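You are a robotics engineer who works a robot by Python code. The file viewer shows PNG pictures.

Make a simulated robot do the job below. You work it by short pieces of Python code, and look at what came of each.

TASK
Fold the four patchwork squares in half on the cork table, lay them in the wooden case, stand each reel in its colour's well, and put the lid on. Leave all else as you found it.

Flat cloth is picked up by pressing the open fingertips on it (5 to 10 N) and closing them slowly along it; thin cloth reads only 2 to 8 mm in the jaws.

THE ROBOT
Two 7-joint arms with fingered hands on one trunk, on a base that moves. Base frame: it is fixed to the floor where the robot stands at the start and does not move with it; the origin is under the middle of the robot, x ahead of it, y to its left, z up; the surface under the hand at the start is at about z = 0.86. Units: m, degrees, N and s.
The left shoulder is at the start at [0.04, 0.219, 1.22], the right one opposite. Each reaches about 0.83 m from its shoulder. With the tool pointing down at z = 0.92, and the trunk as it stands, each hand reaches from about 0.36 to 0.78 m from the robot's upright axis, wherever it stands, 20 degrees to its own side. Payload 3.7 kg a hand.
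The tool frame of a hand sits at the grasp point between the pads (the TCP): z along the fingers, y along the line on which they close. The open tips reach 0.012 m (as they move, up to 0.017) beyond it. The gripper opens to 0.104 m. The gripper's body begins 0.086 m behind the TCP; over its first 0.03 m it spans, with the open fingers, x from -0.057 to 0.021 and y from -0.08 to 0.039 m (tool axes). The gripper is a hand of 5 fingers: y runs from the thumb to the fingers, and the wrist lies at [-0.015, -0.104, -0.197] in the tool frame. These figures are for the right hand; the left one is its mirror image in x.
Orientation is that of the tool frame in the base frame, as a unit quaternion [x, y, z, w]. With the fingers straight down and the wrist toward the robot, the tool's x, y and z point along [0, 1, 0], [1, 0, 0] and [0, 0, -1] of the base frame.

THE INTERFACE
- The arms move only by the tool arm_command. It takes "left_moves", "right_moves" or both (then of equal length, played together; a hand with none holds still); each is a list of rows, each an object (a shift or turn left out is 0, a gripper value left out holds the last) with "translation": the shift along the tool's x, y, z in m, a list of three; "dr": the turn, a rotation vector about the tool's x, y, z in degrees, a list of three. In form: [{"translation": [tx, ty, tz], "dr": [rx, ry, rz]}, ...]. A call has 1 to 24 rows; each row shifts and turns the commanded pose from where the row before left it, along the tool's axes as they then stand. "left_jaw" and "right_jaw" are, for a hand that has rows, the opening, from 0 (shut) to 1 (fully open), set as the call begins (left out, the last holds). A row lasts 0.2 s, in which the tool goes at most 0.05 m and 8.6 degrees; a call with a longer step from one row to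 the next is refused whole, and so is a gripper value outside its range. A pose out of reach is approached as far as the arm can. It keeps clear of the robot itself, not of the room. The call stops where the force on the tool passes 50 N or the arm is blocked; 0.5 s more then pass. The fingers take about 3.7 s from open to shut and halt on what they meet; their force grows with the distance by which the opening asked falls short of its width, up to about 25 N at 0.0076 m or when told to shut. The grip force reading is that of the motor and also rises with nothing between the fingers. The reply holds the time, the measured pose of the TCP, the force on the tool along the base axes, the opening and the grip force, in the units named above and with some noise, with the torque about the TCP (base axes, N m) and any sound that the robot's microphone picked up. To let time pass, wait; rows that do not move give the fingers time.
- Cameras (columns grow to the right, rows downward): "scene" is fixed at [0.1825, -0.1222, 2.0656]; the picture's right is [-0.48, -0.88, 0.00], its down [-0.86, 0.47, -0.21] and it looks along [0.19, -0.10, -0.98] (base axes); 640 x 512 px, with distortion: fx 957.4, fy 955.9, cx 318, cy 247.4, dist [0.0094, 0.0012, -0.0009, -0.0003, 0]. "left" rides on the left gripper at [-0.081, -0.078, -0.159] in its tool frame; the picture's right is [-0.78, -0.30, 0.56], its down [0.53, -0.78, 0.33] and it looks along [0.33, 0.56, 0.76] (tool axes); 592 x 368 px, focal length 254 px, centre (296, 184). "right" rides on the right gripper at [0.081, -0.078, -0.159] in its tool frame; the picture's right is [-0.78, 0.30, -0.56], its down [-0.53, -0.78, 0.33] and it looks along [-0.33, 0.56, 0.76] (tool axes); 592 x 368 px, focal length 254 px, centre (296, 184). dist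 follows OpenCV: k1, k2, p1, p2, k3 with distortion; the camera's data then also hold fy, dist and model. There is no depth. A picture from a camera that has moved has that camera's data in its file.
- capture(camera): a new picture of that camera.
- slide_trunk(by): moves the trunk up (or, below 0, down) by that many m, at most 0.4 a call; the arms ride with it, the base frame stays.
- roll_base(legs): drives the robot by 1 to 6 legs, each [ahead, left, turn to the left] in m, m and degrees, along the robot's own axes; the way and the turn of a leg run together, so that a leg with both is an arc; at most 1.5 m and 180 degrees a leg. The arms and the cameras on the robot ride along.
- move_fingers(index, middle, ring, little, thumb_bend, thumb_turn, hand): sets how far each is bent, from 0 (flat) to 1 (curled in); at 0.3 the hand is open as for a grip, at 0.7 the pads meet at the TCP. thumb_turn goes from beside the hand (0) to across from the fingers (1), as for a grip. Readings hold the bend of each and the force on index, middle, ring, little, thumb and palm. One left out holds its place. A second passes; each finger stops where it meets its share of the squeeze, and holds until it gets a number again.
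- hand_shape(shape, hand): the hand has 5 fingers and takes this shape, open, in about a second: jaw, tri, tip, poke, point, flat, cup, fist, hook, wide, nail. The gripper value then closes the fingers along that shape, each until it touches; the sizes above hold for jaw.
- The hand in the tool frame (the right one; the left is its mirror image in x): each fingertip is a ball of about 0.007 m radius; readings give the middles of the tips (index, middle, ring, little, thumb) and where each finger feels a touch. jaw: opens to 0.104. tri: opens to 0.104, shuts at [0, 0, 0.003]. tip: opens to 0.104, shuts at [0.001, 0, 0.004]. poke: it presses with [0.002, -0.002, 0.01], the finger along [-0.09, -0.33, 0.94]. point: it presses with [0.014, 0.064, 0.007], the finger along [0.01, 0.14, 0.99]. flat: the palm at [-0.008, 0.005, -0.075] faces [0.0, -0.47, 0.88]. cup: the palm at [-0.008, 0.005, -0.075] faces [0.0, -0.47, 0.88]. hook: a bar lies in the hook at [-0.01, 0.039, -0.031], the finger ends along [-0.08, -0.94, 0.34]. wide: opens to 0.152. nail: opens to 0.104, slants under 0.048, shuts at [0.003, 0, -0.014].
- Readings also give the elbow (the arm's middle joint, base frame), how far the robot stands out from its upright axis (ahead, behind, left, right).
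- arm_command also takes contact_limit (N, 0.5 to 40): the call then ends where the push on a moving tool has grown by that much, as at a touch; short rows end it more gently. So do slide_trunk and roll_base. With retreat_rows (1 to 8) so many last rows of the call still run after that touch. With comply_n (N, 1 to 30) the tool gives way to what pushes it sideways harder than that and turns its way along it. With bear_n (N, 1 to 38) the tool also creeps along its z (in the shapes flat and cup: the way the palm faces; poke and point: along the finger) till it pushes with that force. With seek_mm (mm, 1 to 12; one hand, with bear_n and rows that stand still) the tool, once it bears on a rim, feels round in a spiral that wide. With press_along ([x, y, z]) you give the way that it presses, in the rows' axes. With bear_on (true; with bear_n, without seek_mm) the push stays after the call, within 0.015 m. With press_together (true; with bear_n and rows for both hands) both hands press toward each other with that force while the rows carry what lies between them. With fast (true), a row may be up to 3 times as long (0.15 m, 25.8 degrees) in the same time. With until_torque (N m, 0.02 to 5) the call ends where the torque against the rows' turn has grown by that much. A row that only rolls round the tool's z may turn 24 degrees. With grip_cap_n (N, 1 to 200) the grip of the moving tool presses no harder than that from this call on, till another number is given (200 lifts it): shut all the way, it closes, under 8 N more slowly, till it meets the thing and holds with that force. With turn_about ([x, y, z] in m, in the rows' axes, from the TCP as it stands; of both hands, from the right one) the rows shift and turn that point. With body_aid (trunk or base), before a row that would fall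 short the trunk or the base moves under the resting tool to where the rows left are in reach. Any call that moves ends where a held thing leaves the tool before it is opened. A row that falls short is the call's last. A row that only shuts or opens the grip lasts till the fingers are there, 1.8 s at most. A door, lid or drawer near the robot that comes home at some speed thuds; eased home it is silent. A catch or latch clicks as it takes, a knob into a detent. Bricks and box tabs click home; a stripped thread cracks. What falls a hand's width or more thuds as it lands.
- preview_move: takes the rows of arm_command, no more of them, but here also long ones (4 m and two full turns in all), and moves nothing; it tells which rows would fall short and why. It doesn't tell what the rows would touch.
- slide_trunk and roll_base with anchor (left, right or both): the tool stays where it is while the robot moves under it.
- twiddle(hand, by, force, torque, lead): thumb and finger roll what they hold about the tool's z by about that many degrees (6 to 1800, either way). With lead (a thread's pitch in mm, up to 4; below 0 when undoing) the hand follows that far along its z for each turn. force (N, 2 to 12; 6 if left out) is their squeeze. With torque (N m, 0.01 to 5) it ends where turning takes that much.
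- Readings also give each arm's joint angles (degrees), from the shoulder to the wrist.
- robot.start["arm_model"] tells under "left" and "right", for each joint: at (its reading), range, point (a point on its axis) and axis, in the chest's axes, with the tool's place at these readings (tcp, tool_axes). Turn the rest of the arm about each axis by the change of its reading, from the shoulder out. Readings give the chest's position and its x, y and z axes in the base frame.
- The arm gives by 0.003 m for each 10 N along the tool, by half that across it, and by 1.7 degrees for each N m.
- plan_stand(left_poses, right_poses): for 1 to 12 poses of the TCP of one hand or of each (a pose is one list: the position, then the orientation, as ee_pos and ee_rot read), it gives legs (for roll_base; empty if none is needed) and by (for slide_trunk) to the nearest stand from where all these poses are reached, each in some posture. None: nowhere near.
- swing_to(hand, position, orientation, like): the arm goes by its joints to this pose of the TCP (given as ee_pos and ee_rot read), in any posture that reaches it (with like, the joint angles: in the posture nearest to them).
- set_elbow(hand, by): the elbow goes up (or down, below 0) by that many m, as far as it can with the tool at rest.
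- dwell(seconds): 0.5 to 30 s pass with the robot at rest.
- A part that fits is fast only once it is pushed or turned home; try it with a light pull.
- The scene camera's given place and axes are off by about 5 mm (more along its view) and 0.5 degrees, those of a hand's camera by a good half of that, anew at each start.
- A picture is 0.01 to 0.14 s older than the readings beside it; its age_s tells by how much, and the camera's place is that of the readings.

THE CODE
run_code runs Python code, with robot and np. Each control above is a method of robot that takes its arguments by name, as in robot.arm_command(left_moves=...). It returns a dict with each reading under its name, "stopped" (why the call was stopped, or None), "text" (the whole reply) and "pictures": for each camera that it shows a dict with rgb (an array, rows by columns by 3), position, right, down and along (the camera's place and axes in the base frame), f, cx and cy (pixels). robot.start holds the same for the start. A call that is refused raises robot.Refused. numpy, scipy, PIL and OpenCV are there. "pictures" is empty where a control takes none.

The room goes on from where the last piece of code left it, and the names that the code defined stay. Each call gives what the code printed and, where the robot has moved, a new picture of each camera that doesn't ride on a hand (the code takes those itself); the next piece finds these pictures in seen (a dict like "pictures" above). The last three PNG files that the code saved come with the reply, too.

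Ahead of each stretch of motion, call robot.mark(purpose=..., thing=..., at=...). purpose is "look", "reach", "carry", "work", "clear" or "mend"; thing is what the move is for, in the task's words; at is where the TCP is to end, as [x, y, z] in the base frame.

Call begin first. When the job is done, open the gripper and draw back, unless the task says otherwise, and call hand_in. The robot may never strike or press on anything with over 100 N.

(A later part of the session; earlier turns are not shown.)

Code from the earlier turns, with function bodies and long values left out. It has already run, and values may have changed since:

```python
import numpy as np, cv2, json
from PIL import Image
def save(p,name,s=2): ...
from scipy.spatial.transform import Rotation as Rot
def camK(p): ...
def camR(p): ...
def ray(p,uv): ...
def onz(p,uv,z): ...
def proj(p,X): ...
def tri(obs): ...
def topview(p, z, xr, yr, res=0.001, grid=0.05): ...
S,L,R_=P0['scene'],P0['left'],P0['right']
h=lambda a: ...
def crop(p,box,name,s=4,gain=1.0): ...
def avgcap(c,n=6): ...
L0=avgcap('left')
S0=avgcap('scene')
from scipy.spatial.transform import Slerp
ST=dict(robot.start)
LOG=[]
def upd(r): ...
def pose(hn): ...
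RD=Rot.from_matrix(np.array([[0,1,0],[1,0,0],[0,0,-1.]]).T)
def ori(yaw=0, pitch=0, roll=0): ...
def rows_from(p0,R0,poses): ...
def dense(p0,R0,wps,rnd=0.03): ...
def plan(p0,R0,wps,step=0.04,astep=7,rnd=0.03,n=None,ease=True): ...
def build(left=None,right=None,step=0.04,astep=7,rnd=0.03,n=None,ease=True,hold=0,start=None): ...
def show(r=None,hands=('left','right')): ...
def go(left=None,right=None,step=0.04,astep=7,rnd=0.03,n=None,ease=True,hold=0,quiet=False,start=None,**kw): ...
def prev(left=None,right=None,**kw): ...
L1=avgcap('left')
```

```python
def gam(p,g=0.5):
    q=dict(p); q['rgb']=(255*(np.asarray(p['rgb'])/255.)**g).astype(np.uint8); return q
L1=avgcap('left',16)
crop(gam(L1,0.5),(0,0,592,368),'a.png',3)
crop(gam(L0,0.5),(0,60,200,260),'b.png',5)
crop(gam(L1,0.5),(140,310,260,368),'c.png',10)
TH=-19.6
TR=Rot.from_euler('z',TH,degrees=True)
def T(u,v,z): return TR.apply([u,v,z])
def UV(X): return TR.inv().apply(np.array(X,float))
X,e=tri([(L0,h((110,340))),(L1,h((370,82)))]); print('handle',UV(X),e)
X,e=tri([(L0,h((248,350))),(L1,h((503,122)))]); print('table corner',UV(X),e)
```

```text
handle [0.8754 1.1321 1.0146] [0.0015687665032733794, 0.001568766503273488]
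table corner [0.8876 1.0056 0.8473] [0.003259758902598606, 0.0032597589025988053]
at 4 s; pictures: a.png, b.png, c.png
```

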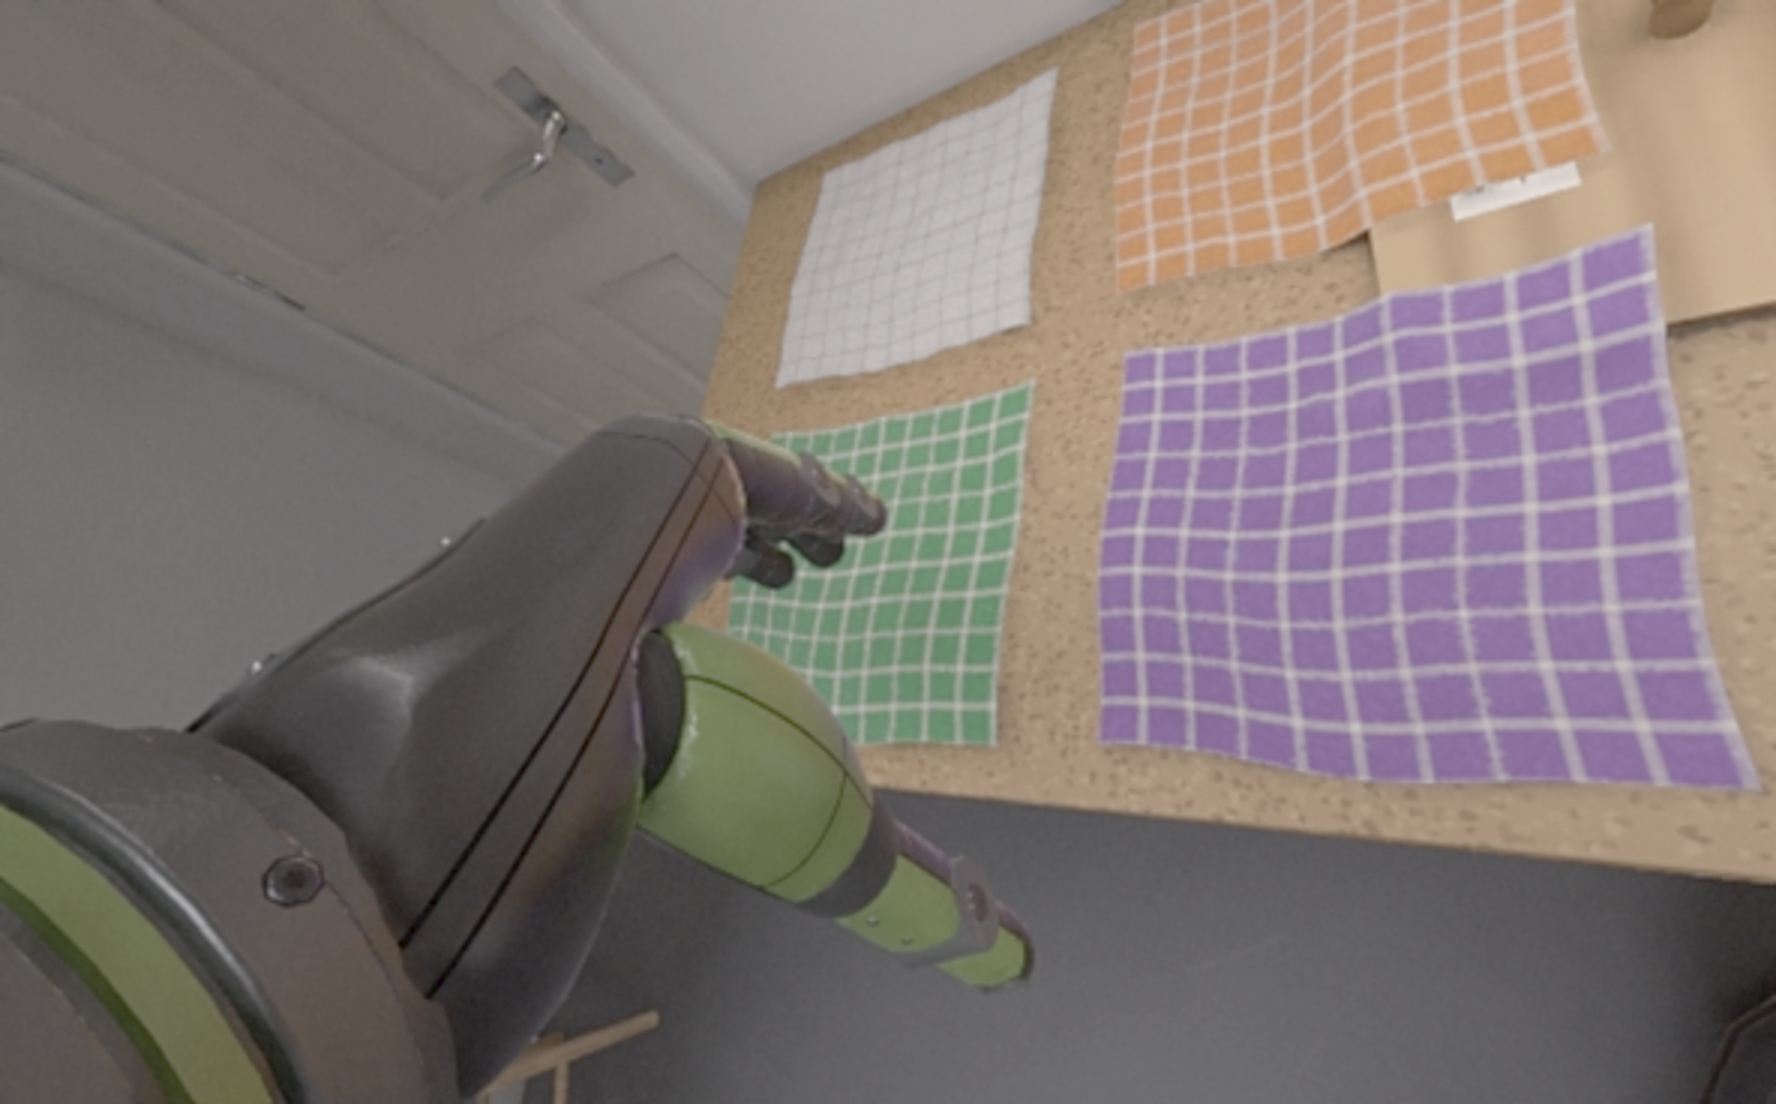

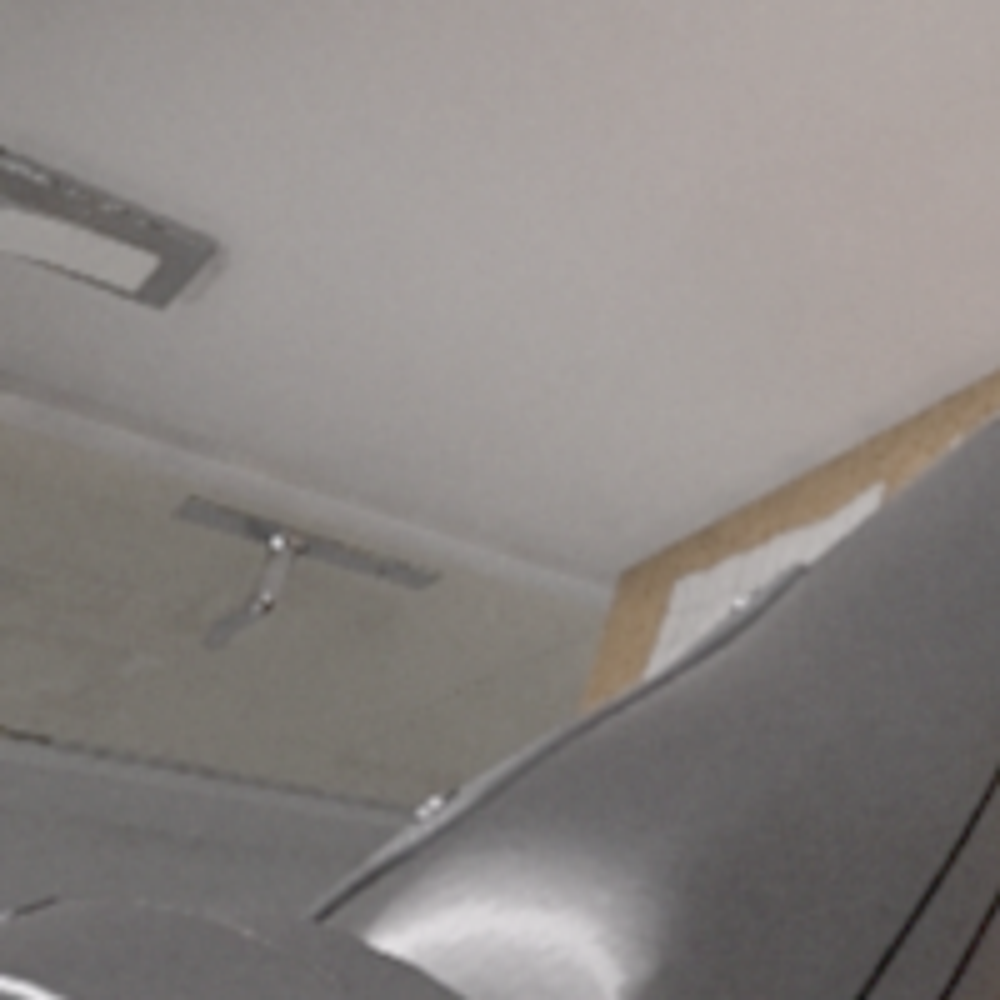

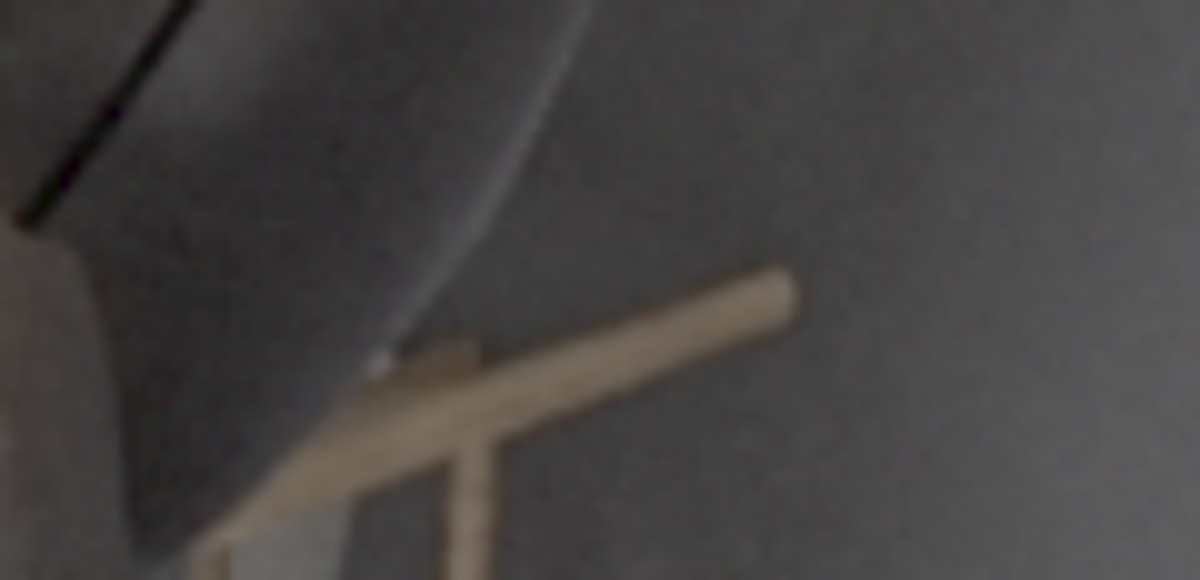

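```python
from scipy.optimize import least_squares
AM=robot.start['arm_model']
def fk(hn,q,all=False):
    m=AM[hn]; R=np.eye(3); t=np.zeros(3); pts=[]
    for i in range(7):
        a=np.array(m['axis'][i]); a/=np.linalg.norm(a); p=np.array(m['point'][i])
        pts.append(R@p+t)
        Ri=Rot.from_rotvec(a*np.radians(q[i]-m['at'][i])).as_matrix()
        t=t+R@(p-Ri@p); R=R@Ri
    Rt=R@np.array(m['tool_axes']).T
    if all: return R@np.array(m['tcp'])+t,Rot.from_matrix(Rt),np.array(pts)
    return R@np.array(m['tcp'])+t,Rot.from_matrix(Rt)
def ik(hn,p,R,q0,w=0.0003):
    rg=np.array(AM[hn]['range']); q0=np.clip(q0,rg[:,0]+3.1,rg[:,1]-3.1)
    def f(q):
        a,b=fk(hn,q); return np.r_[(a-p)*10,(b.inv()*R).as_rotvec(),w*(q-q0)*0.1]
    s=least_squares(f,q0,bounds=(rg[:,0]+3,rg[:,1]-3),x_scale=30)
    a,b,pts=fk(hn,s.x,True)
    return s.x,np.linalg.norm(a-p),np.degrees((b.inv()*R).magnitude()),pts[3]
print('chair foot',UV(onz(L1,(219,339),0)))
ql=np.array(ST['left_joint angles']); qr=np.array(ST['right_joint angles'])
print(fk('left',ql)[0]+ST['chest position'],ST['left_ee_pos'],ST['chest position'])
for dz in (0,-0.1):
  for x in (0.30,0.35,0.4,0.5,0.6,0.7,0.75,0.8,0.85):
    for hn,q,s in (('left',ql,1),('right',qr,-1)):
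        s_=ik(hn,np.array([x,0.105*s,0.865-1.22-dz]),ori(-10*s),q)
        print(dz,x,hn,np.round(s_[0]),round(s_[1],4),round(s_[2],1),s_[3])
```

```text
chair foot [-0.2149  1.8082  0.    ]
[0.4376 0.4235 1.1214] [0.4387, 0.4213, 1.1202] [0.0003, 0.0004, 1.2196]
0 0.3 left [  98.   20. -144.  141. -161.   77.  -46.] 0.0005 0.9 [0.3398 0.3191 0.0256]
0 0.3 right [-11.  13. -29. 141.  -8. -91.  20.] 0.0017 0.8 [-0.0055 -0.2771 -0.3078]
0 0.35 left [  72.   42. -111.  134. -161.   79.  -84.] 0.0 0.0 [ 0.2723  0.4206 -0.0821]
0 0.35 right [ -4.  10. -25. 134.  -3. -91.  17.] 0.0 0.0 [ 0.0349 -0.2638 -0.3132]
0 0.4 left [  75.   41. -109.  125. -155.   71.  -89.] 0.0 0.0 [ 0.2792  0.4171 -0.0695]
0 0.4 right [  4.   9. -23. 125.   1. -90.  16.] 0.0 0.0 [ 0.0807 -0.2592 -0.311 ]
0 0.5 left [  79.   36. -107.  105. -144.   58. -100.] 0.0 0.0 [ 0.2995  0.3941 -0.0557]
0 0.5 right [ 19.   6. -20. 105.   5. -85.  12.] 0.0 0.0 [ 0.1601 -0.2421 -0.2914]
0 0.6 left [  81.   27. -107.   80. -130.   46. -115.] 0.0 0.0 [ 0.3259  0.3479 -0.0492]
0 0.6 right [ 34.   1. -17.  80.   7. -75.   7.] 0.0 0.0 [ 0.2329 -0.218  -0.2502]
0 0.7 left [  79.   10. -105.   39. -103.   37. -149.] 0.0 0.0 [ 0.3476  0.256  -0.0651]
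0 0.7 right [ 56.  -5. -11.  39.   6. -57.   0.] 0.0 0.0 [ 0.3106 -0.1883 -0.1605]
0 0.75 left [  75.   -3. -102.   11.  -90.   30. -169.] 0.0078 6.7 [ 0.3422  0.1861 -0.0862]
0 0.75 right [ 71.  -5. -47.   8.  42. -33.   2.] 0.0078 6.4 [ 0.3411 -0.1766 -0.087 ]
0 0.8 left [  72.   -4.  -89.    8. -108.   18. -166.] 0.0311 17.9 [ 0.3378  0.1806 -0.0982]
0 0.8 right [ 71.  -4. -78.   8.  63. -19.  12.] 0.0309 17.8 [ 0.338  -0.1777 -0.0976]
0 0.85 left [  70.   -4.  -86.    8. -128.   10. -149.] 0.0665 25.8 [ 0.3361  0.1821 -0.1039]
0 0.85 right [ 70.  -3. -74.   8.  44. -11.  27.] 0.0662 25.7 [ 0.3362 -0.1789 -0.1034]
-0.1 0.3 left [ 135.    8. -144.  141. -122.   44.  -54.] 0.0109 12.7 [0.2742 0.2564 0.2105]
-0.1 0.3 right [  56.   35.  -68.  141.   47. -112.   77.] 0.0114 13.2 [ 0.2674 -0.3846 -0.1416]
-0.1 0.35 left [ 124.   24. -141.  141. -137.   57.  -57.] 0.002 2.0 [0.2908 0.3376 0.1546]
-0.1 0.35 right [  32.   29.  -43.  141.   24. -112.   51.] 0.0024 2.4 [ 0.1996 -0.3589 -0.233 ]
-0.1 0.4 left [  92.   43. -106.  133. -137.   75.  -90.] 0.0 0.0 [0.2833 0.4243 0.0044]
-0.1 0.4 right [  21.   11.  -25.  133.    9. -112.   23.] 0.0 0.0 [ 0.1676 -0.2693 -0.2845]
-0.1 0.5 left [  94.   39. -106.  112. -129.   63. -104.] 0.0 0.0 [0.2982 0.4044 0.0115]
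-0.1 0.5 right [  31.    8.  -22.  112.   11. -102.   17.] 0.0 0.0 [ 0.2187 -0.2531 -0.2581]
-0.1 0.6 left [  93.   30. -106.   86. -119.   53. -120.] 0.0 0.0 [0.3234 0.3619 0.012 ]
-0.1 0.6 right [ 43.   3. -18.  87.  11. -90.  10.] 0.0 0.0 [ 0.2698 -0.228  -0.2164]
-0.1 0.7 left [  90.   15. -104.   50. -101.   47. -146.] 0.0 0.0 [ 0.3501  0.2835 -0.0068]
-0.1 0.7 right [ 60.  -3. -13.  50.   9. -73.   3.] 0.0 0.0 [ 0.3235 -0.1965 -0.1379]
-0.1 0.75 left [  85.   -0.  -99.   17.  -90.   44. -169.] 0.0023 2.6 [ 0.3542  0.2013 -0.0288]
-0.1 0.75 right [ 81.  -6. -16.   8.  16. -49.  -2.] 0.0018 1.9 [ 0.3519 -0.1761 -0.0313]
-0.1 0.8 left [  83.   -3. -101.   10.  -90.   31. -169.] 0.0166 14.2 [ 0.351   0.1845 -0.0437]
-0.1 0.8 right [ 78.  -6. -24.   8.  21. -35.   1.] 0.0166 13.8 [ 0.3505 -0.1775 -0.0441]
-0.1 0.85 left [  79.   -4.  -89.    8. -107.   19. -166.] 0.0423 24.8 [ 0.3483  0.1815 -0.0578]
-0.1 0.85 right [ 76.  -7.  -2.   8.  -1. -22.   1.] 0.042 24.7 [ 0.3485 -0.1785 -0.0571]
at 4 s; pictures: none, as the robot has not moved
```

```python
def leg_to(x,y,hd,frm=None):
    x0,y0,h0=frm if frm is not None else ST['robot x, y, heading']
    th=np.radians(hd-h0); d=Rot.from_euler('z',-h0,degrees=True).apply([x-x0,y-y0,0])[:2]
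    V=np.eye(2) if abs(th)<1e-6 else np.array([[np.sin(th),-(1-np.cos(th))],[1-np.cos(th),np.sin(th)]])/th
    a=np.linalg.solve(V,d); return [float(a[0]),float(a[1]),float(hd-h0)]
def drive(*stands,**kw):
    legs=[];frm=ST['robot x, y, heading']
    for s in stands:
        legs.append(leg_to(*s,frm=frm)); frm=s
    r=upd(robot.roll_base(legs=legs,**kw)); b=ST['robot x, y, heading']
    print('legs',np.round(legs,3),'base',b,'uv',UV([b[0],b[1],0])); show(r); return r
def topT(p,z,ur,vr,res=0.001,grid=0.05,g=1.0):
    q=dict(p)
    for k in('position','right','down','along'): q[k]=UV(p[k])
    if g!=1: q=gam(q,g)
    return topview(q,z,ur,vr,res,grid)
b=T(-0.09,0.775,0)
robot.mark(purpose='reach',thing='green patchwork square',at=list(T(0.525,0.875,0.95)))
r=drive((b[0],b[1],TH))
L2=avgcap('left'); R2=avgcap('right'); S2=avgcap('scene')
crop(L2,(0,0,592,368),'a.png',2,1.2); crop(R2,(0,0,592,368),'b.png',2,1.2)
```

```text
legs [[  0.041   0.784 -19.6  ]] base [0.1746, 0.7688, -19.8] uv [-0.0934  0.7828  0.    ]
t 8.6 stopped: None
left pos [0.7306 1.0169 1.1208] ypr [-9.8  0.1 -0.1] F [0.3, -0.1, -0.4] w 0.1036 gf 0.2 ff [0.0, 0.0, 0.0, 0.1, 0.0, 0.0] q [126.4, 86.4, -108.7, 113.8, -103.2, 75.5, -141.9] elb [0.427, 1.2481, 1.2378]
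right pos [0.3242 0.3027 0.9939] ypr [-19.5  -0.4   0.6] F [0.0, 0.0, 0.1] w 0.1037 gf 0.1 ff [0.0, 0.0, 0.1, 0.0, 0.0, 0.1] q [-26.8, 45.8, 47.4, 140.8, 61.6, -90.2, 13.6] elb [-0.0182, 0.354, 1.026]
at 9 s; pictures: scene, a.png, b.png
```

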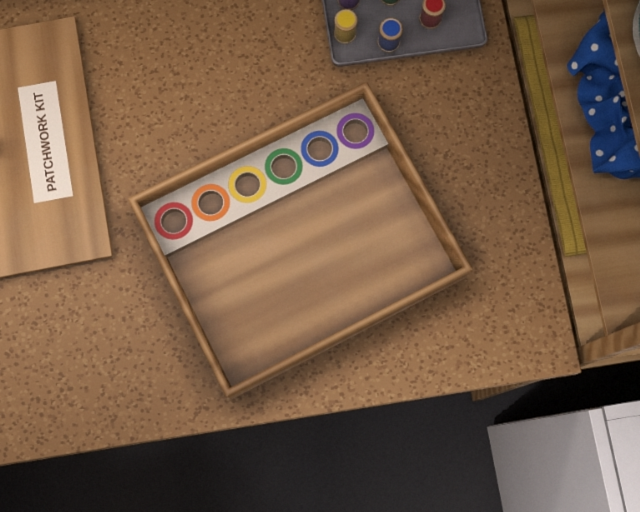

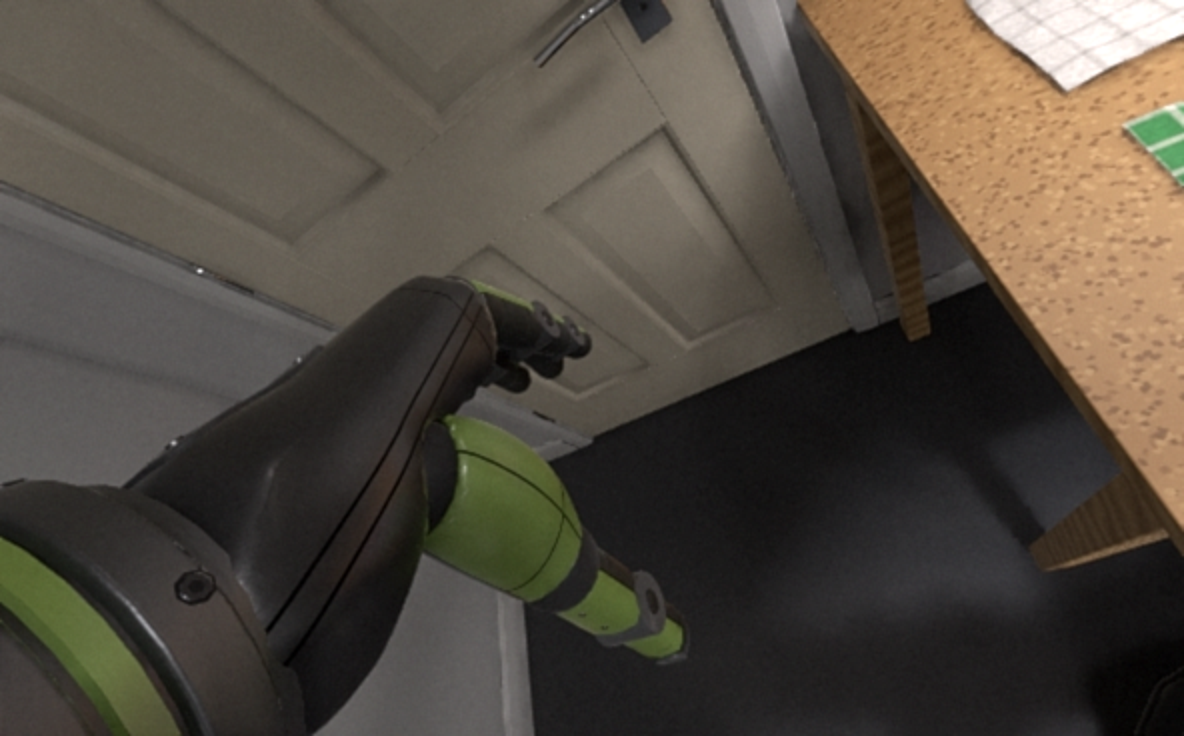

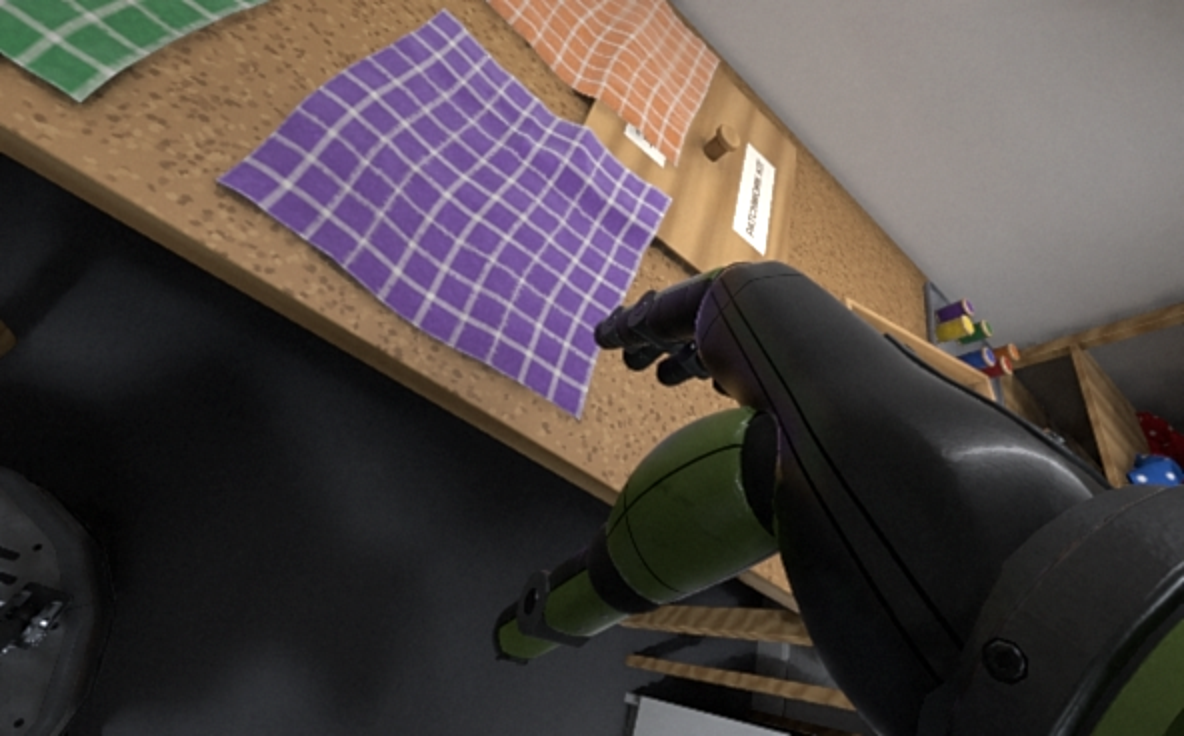

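```python
t3=lambda a:(np.array(a)+0.5)/3-0.5
def pt(name,obs):
    X,e=tri(obs); print(name,'uvz',UV(X),np.round(e,4)); return UV(X)
pt('green NR',[(L1,t3((996,745))),(R2,h((80,101)))])
pt('green FL',[(L1,t3((772,434))),(L2,h((1123,125)))])
pt('white NL',[(L1,t3((777,387))),(L2,h((1067,91)))])
pt('purple NL',[(L1,t3((1100,742))),(R2,h((217,180)))])
pt('purple FL',[(L1,t3((1126,351))),(R2,h((446,9)))])
pt('purple NR',[(L1,t3((1760,789))),(R2,h((580,418)))])
pt('purple FR',[(L1,t3((1652,223))),(R2,h((672,197)))])
pt('orange NR',[(L1,t3((1610,151))),(R2,h((676,167)))])
pt('orange FR',[(L0,h((501,234))),(R2,h((720,61)))])
pt('label2 corner',[(L1,t3((1578,183))),(R2,h((662,166)))])
pt('label1 FR',[(S,h((111,162))),(L,h((588,265))),(R2,h((775,170)))])
print('leg foot',UV(onz(L2,h((1043,571)),0)),'wall foot',UV(onz(L2,h((920,310)),0)))
a=topT(L1,0.85,(0.2,0.95),(0.1,1.05),g=0.8); Image.fromarray(a).save('a.png')
a=topT(R2,0.85,(0.2,0.95),(0.1,1.05),g=0.8); Image.fromarray(a).save('b.png')
crop(R2,(90,0,400,220),'c.png',4)
```

```text
green NR uvz [0.2878 0.6469 0.8753] [0.0067 0.0067]
green FL uvz [0.5468 0.8901 0.8588] [0.0006 0.0006]
white NL uvz [0.5967 0.897  0.8576] [0.0005 0.0005]
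purple NL uvz [0.2943 0.5878 0.8703] [0.0067 0.0067]
purple FL uvz [0.5368 0.5785 0.875 ] [0.0064 0.0064]
purple NR uvz [0.2947 0.3405 0.8615] [0.0038 0.0038]
purple FR uvz [0.534  0.3407 0.8848] [0.0056 0.0056]
orange NR uvz [0.5826 0.3467 0.8807] [0.0048 0.0048]
orange FR uvz [0.848  0.3386 0.8651] [0.0082 0.0082]
label2 corner uvz [0.571  0.3597 0.8786] [0.0051 0.0051]
label1 FR uvz [0.7505 0.2131 0.8638] [0.0024 0.0072 0.0053]
leg foot [0.2964 0.9779 0.    ] wall foot [0.8655 0.9341 0.    ]
at 9 s; pictures: a.png, b.png, c.png
```

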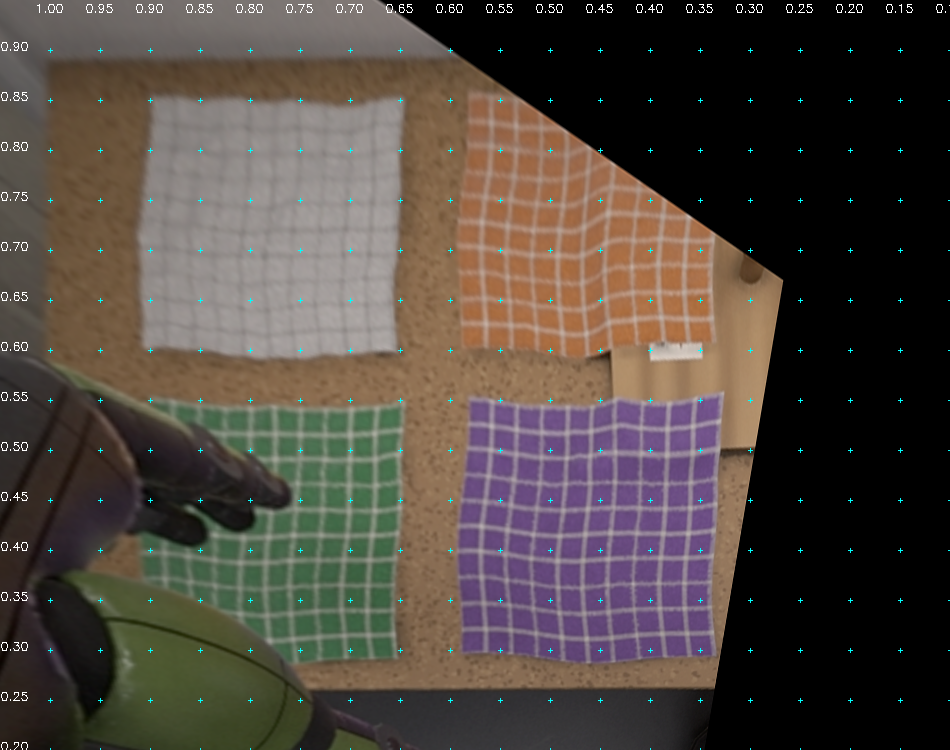

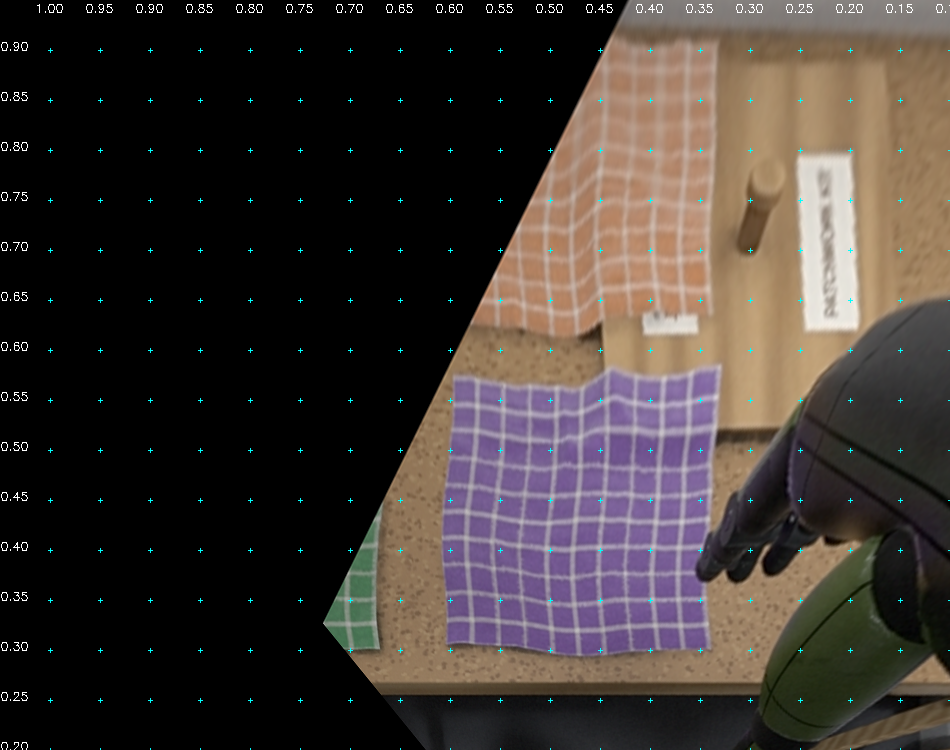

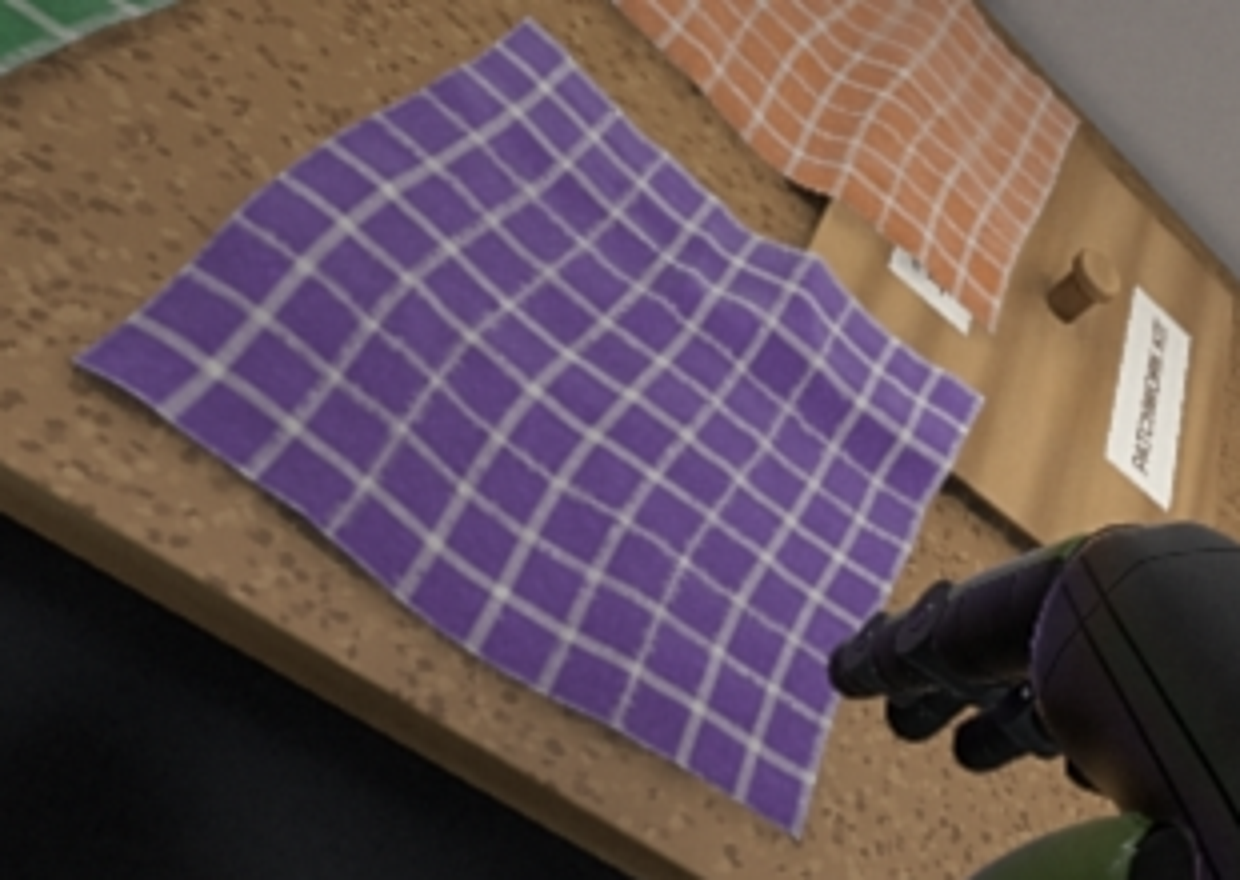

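```python
def oT(yaw=0,pitch=0,roll=0): return ori(TH+yaw,pitch,roll)
def pair(u,v,z,half=0.105,toe=10,pitch=0):
    Rl=TR*Rot.from_euler('y',-pitch,degrees=True)*ori(-toe); Rr=TR*Rot.from_euler('y',-pitch,degrees=True)*ori(toe)
    return (T(u,v+half,z),Rl),(T(u,v-half,z),Rr)
def two(seq): return dict(left=[s[0] for s in seq],right=[s[1] for s in seq])
seq=[pair(0.51,0.785,0.96)]
prev(**two(seq),step=0.045)
seq=[pair(0.51,0.785,0.96),pair(0.52,0.785,0.87),pair(0.43,0.785,0.93,pitch=10),pair(0.34,0.785,0.875,pitch=25)]
prev(**two(seq),step=0.06,astep=12)
```

```text
11 rows: every row is in reach
left fingertips at the last pose, as now bent (base frame): [[0.827, 0.635, 0.957], [0.836, 0.649, 0.956], [0.845, 0.663, 0.96], [0.85, 0.678, 0.979], [0.728, 0.698, 0.958]]
right fingertips at the last pose, as now bent (base frame): [[0.767, 0.466, 0.959], [0.765, 0.449, 0.958], [0.762, 0.433, 0.962], [0.758, 0.418, 0.981], [0.651, 0.48, 0.959]]
13 rows: left hand would fall short: row 12, 13 (row 12: joint 5 at its end (1 is at the shoulder); short by 0.045 m and 6.0 degrees; another posture of the arm reaches the last pose; with body_aid the robot looks for a place from which the rows are in reach)
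left fingertips at the last pose, as now bent (base frame): [[0.663, 0.693, 0.896], [0.672, 0.707, 0.897], [0.68, 0.722, 0.902], [0.677, 0.739, 0.919], [0.574, 0.752, 0.849]]
right fingertips at the last pose, as now bent (base frame): [[0.603, 0.525, 0.897], [0.601, 0.508, 0.898], [0.597, 0.492, 0.903], [0.584, 0.48, 0.92], [0.496, 0.535, 0.85]]
at 9 s; pictures: scene
```

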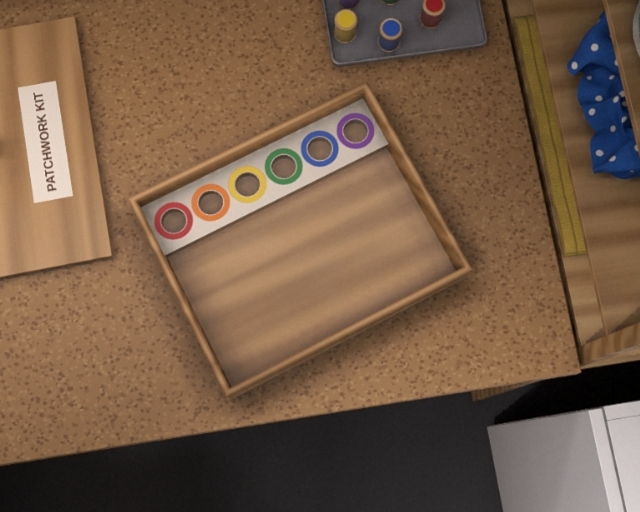

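```python
def chest(): return np.array(ST['chest position']),Rot.from_matrix(np.array(ST['chest axes']).T)
def ikw(hn,p,R,q0):
    c,C=chest(); return ik(hn,C.inv().apply(np.array(p)-c),C.inv()*R,np.array(q0,float))
for P in [pair(0.51,0.785,0.96),pair(0.52,0.785,0.87),pair(0.34,0.785,0.875,pitch=25)]:
    s=ikw('right',*P[1],ST['right_joint angles']); print('R',np.round(s[0]),s[1:])
    for seed in ([34,1,17,80,-7,-75,-7],[34,1,17,80,-7,75,-7],[34,1,-17,80,7,75,7],[34,20,40,80,40,-75,7],ST['left_joint angles']):
        s=ikw('left',*P[0],seed); print('  L',np.round(s[0]),np.round(s[1],4),np.round(s[2],1),s[3])
```

```text
R [ 43.   3. -18.  86.  10. -89.  10.] (np.float64(2.868175713268323e-07), np.float64(0.0004032484696918639), array([ 0.2696, -0.2251, -0.2169]))
  L [ 41. -15.   2.  86.  -9. -90.  -9.] 0.0 0.0 [ 0.2538  0.1414 -0.2194]
  L [ 41. -20.   8.  86. -15. -88. -14.] 0.0 0.0 [ 0.2503  0.1154 -0.2116]
  L [ 47.  12. -31.  86.  21. -86.  21.] 0.0 0.0 [ 0.2804  0.2779 -0.198 ]
  L [ 42.  -2. -13.  86.   5. -90.   5.] 0.0 0.0 [ 0.2647  0.2067 -0.2225]
  L [  93.   30. -106.   86. -119.   52. -120.] 0.0 0.0 [0.3231 0.3627 0.009 ]
R [ 37.   0. -16.  76.   7. -75.   7.] (np.float64(3.41968744134209e-07), np.float64(0.0003846398053198373), array([ 0.2438, -0.2136, -0.2414]))
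  L [ 35. -14.   3.  77.  -8. -75.  -9.] 0.0 0.0 [ 0.2318  0.1463 -0.2405]
  L [ 36. -20.  12.  77. -14. -73. -16.] 0.0 0.0 [ 0.2299  0.1165 -0.2307]
  L [ 40.   8. -27.  77.  14. -73.  15.] 0.0 0.0 [ 0.2534  0.2555 -0.2315]
  L [ 36.  -4. -10.  77.   2. -75.   2.] 0.0 0.0 [ 0.2389  0.1964 -0.2452]
  L [  82.   26. -107.   77. -127.   45. -118.] 0.0 0.0 [ 0.3283  0.3436 -0.0456]
R [-12.  -1. -17. 126. -13. -54.   4.] (np.float64(2.8151043280968437e-07), np.float64(0.0006147377625526899), array([-0.0065, -0.2062, -0.3134]))
  L [-13.  -7. -14. 126. -11. -52.  -4.] 0.0 0.0 [-0.0145  0.1799 -0.3104]
  L [-15. -15.  -9. 126.  -8. -51. -15.] 0.0 0.0 [-0.0208  0.1378 -0.3006]
  L [-13.  -6. -14. 126. -11. -53.  -3.] 0.0 0.0 [-0.014   0.1824 -0.3109]
  L [-13.  -4. -15. 126. -12. -53.  -0.] 0.0 0.0 [-0.0112  0.1945 -0.3126]
  L [  99.   13. -144.  124. -161.   84.  -47.] 0.0043 11.1 [0.3491 0.2794 0.0338]
at 9 s; pictures: none, as the robot has not moved
```

```python
P=pair(0.49,0.785,0.99)
qg=ikw('left',*P[0],[47,12,-31,86,21,-86,21])[0]; print(qg)
q0=np.array(ST['left_joint angles']); c,C=chest()
for s in np.linspace(0,1,11):
    p,R,pts=fk('left',q0+s*(qg-q0),True)
    print(round(s,1),'tcp',UV(C.apply(p)+c),'cam',UV(C.apply(p+R.apply([-0.081,-0.078,-0.159]))+c),'wrist',UV(C.apply(pts[5])+c),'elbow',UV(C.apply(pts[3])+c))
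```

```text
[ 48.1209  12.8813 -30.118   92.315   22.0373 -92.9376  22.4355]
0.0 tcp [0.3456 1.2054 1.121 ] cam [0.282  1.113  1.2801] wrist [0.2394 1.2033 1.3178] elbow [-0.0177  1.3197  1.2375]
0.1 tcp [0.3943 1.0908 1.1655] cam [0.3095 1.0751 1.3401] wrist [0.2654 1.1716 1.3295] elbow [0.0189 1.312  1.2544]
0.2 tcp [0.4182 0.9822 1.2318] cam [0.3346 1.0567 1.3911] wrist [0.2907 1.1352 1.3336] elbow [0.0584 1.2991 1.2608]
0.3 tcp [0.4291 0.9059 1.3132] cam [0.3658 1.0588 1.4159] wrist [0.3134 1.0965 1.331 ] elbow [0.0981 1.2814 1.2562]
0.4 tcp [0.4455 0.8773 1.3904] cam [0.4043 1.0673 1.401 ] wrist [0.3323 1.058  1.3228] elbow [0.1351 1.2594 1.241 ]
0.5 tcp [0.4809 0.8932 1.4353] cam [0.4396 1.0617 1.3468] wrist [0.3475 1.0221 1.3103] elbow [0.1669 1.2335 1.2165]
0.6 tcp [0.5327 0.9326 1.4234] cam [0.4567 1.0283 1.2718] wrist [0.3595 0.9906 1.2943] elbow [0.1911 1.2043 1.1842]
0.7 tcp [0.5807 0.9664 1.3477] cam [0.449  0.97   1.2044] wrist [0.3692 0.9647 1.275 ] elbow [0.2063 1.1722 1.1463]
0.8 tcp [0.5981 0.9719 1.226 ] cam [0.4256 0.9047 1.1653] wrist [0.3775 0.9451 1.2516] elbow [0.2114 1.1379 1.1054]
0.9 tcp [0.5672 0.9427 1.0941] cam [0.4051 0.8528 1.1537] wrist [0.3846 0.9314 1.2228] elbow [0.206  1.1018 1.0642]
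1.0 tcp [0.49 0.89 0.99] cam [0.3991 0.8238 1.149 ] wrist [0.3898 0.9229 1.1873] elbow [0.1905 1.0646 1.0251]
at 9 s; pictures: none, as the robot has not moved
```

```python
robot.mark(purpose='reach',thing='green patchwork square',at=list(P[0][0]))
try:
    r=upd(robot.swing_to(hand='left',position=[float(x) for x in P[0][0]],orientation=[float(x) for x in P[0][1].as_quat()],like=[float(x) for x in qg])); show(r)
except robot.Refused as e: print('refused',e)
```

```text
t 14.7 stopped: None
left pos [0.7602 0.6745 0.9897] ypr [-29.8   0.2   0. ] F [0.3, -0.1, 0.1] w 0.1037 gf 0.1 ff [0.1, 0.0, 0.0, 0.0, 0.0, 0.0] q [47.5, 13.1, -29.4, 93.3, 22.0, -93.2, 22.0] elb [0.5361, 0.9401, 1.0231]
right pos [0.3251 0.3027 0.9935] ypr [-19.5  -0.4   0.6] F [0.1, 0.0, -0.1] w 0.1037 gf 0.1 ff [0.1, 0.0, 0.1, 0.0, 0.1, 0.0] q [-26.9, 45.7, 47.4, 140.9, 61.5, -90.2, 13.6] elb [-0.0183, 0.3549, 1.0272]
at 15 s; pictures: scene
```

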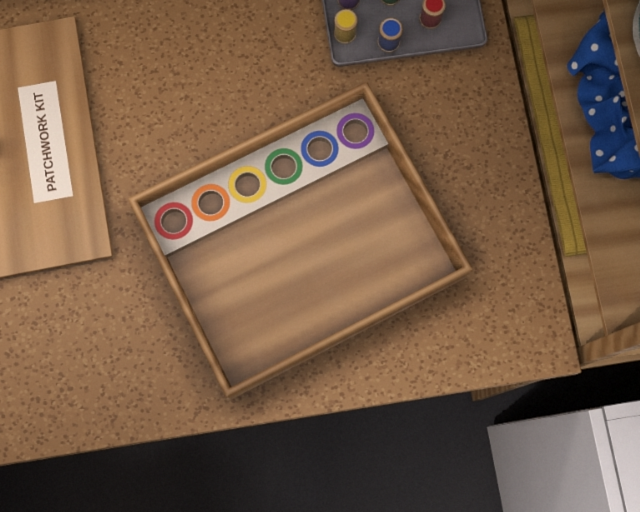

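```python
L3=avgcap('left')
P=pair(0.50,0.785,0.965)
robot.mark(purpose='reach',thing='green patchwork square',at=list(P[1][0]))
r=go(**two([P]),step=0.045,left_jaw=0.40,right_jaw=0.40)
L4=avgcap('left'); R4=avgcap('right')
def side(*ims): return np.concatenate(ims,1)
def hands(Lp,Rp,name='a.png',s=1.6,g=0.85):
    im=Image.fromarray(side(gam(Lp,g)['rgb'],gam(Rp,g)['rgb'])); im.resize((int(im.width*s),int(im.height*s)),Image.BICUBIC).save(name)
hands(L4,R4)
Image.fromarray(side(*[topT(p,0.858,(0.22,0.92),(0.5,1.02),g=0.85) for p in (L3,L4,R4)])).save('b.png')
print(ST['left_fingertips'],ST['right_fingertips'])
```

```text
t 17.9 stopped: None
left pos [0.7697 0.6701 0.9653] ypr [-29.3  -0.    0. ] F [0.4, -0.1, -0.4] w 0.0404 gf 0.0 ff [0.1, 0.0, 0.1, 0.1, 0.0, 0.1] q [46.1, 12.6, -30.2, 90.4, 20.5, -89.3, 21.9] elb [0.5301, 0.939, 1.0169]
right pos [0.6989 0.4732 0.9663] ypr [-9.8  0.  -0.2] F [-0.1, 0.0, -0.1] w 0.0406 gf 0.0 ff [0.0, 0.0, 0.1, 0.0, 0.0, 0.0] q [50.8, 18.4, -39.7, 90.2, 27.6, -86.1, 29.2] elb [0.3419, 0.3851, 1.0401]
  >> left joints allow a turn about the tool's z of: [100.0, -90.0] | right joints allow a turn about the tool's z of: [90.0, -100.0]
[[-0.006, 0.0275, 0.0039], [0.0114, 0.0284, 0.004], [0.0268, 0.0297, -0.0011], [0.0419, 0.0306, -0.0123], [0.0, -0.029, 0.0035]] [[0.0061, 0.028, 0.0047], [-0.0116, 0.0283, 0.0038], [-0.0274, 0.0292, -0.0003], [-0.0418, 0.0311, -0.0117], [0.0003, -0.028, 0.0028]]
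at 18 s; pictures: scene, a.png, b.png
```

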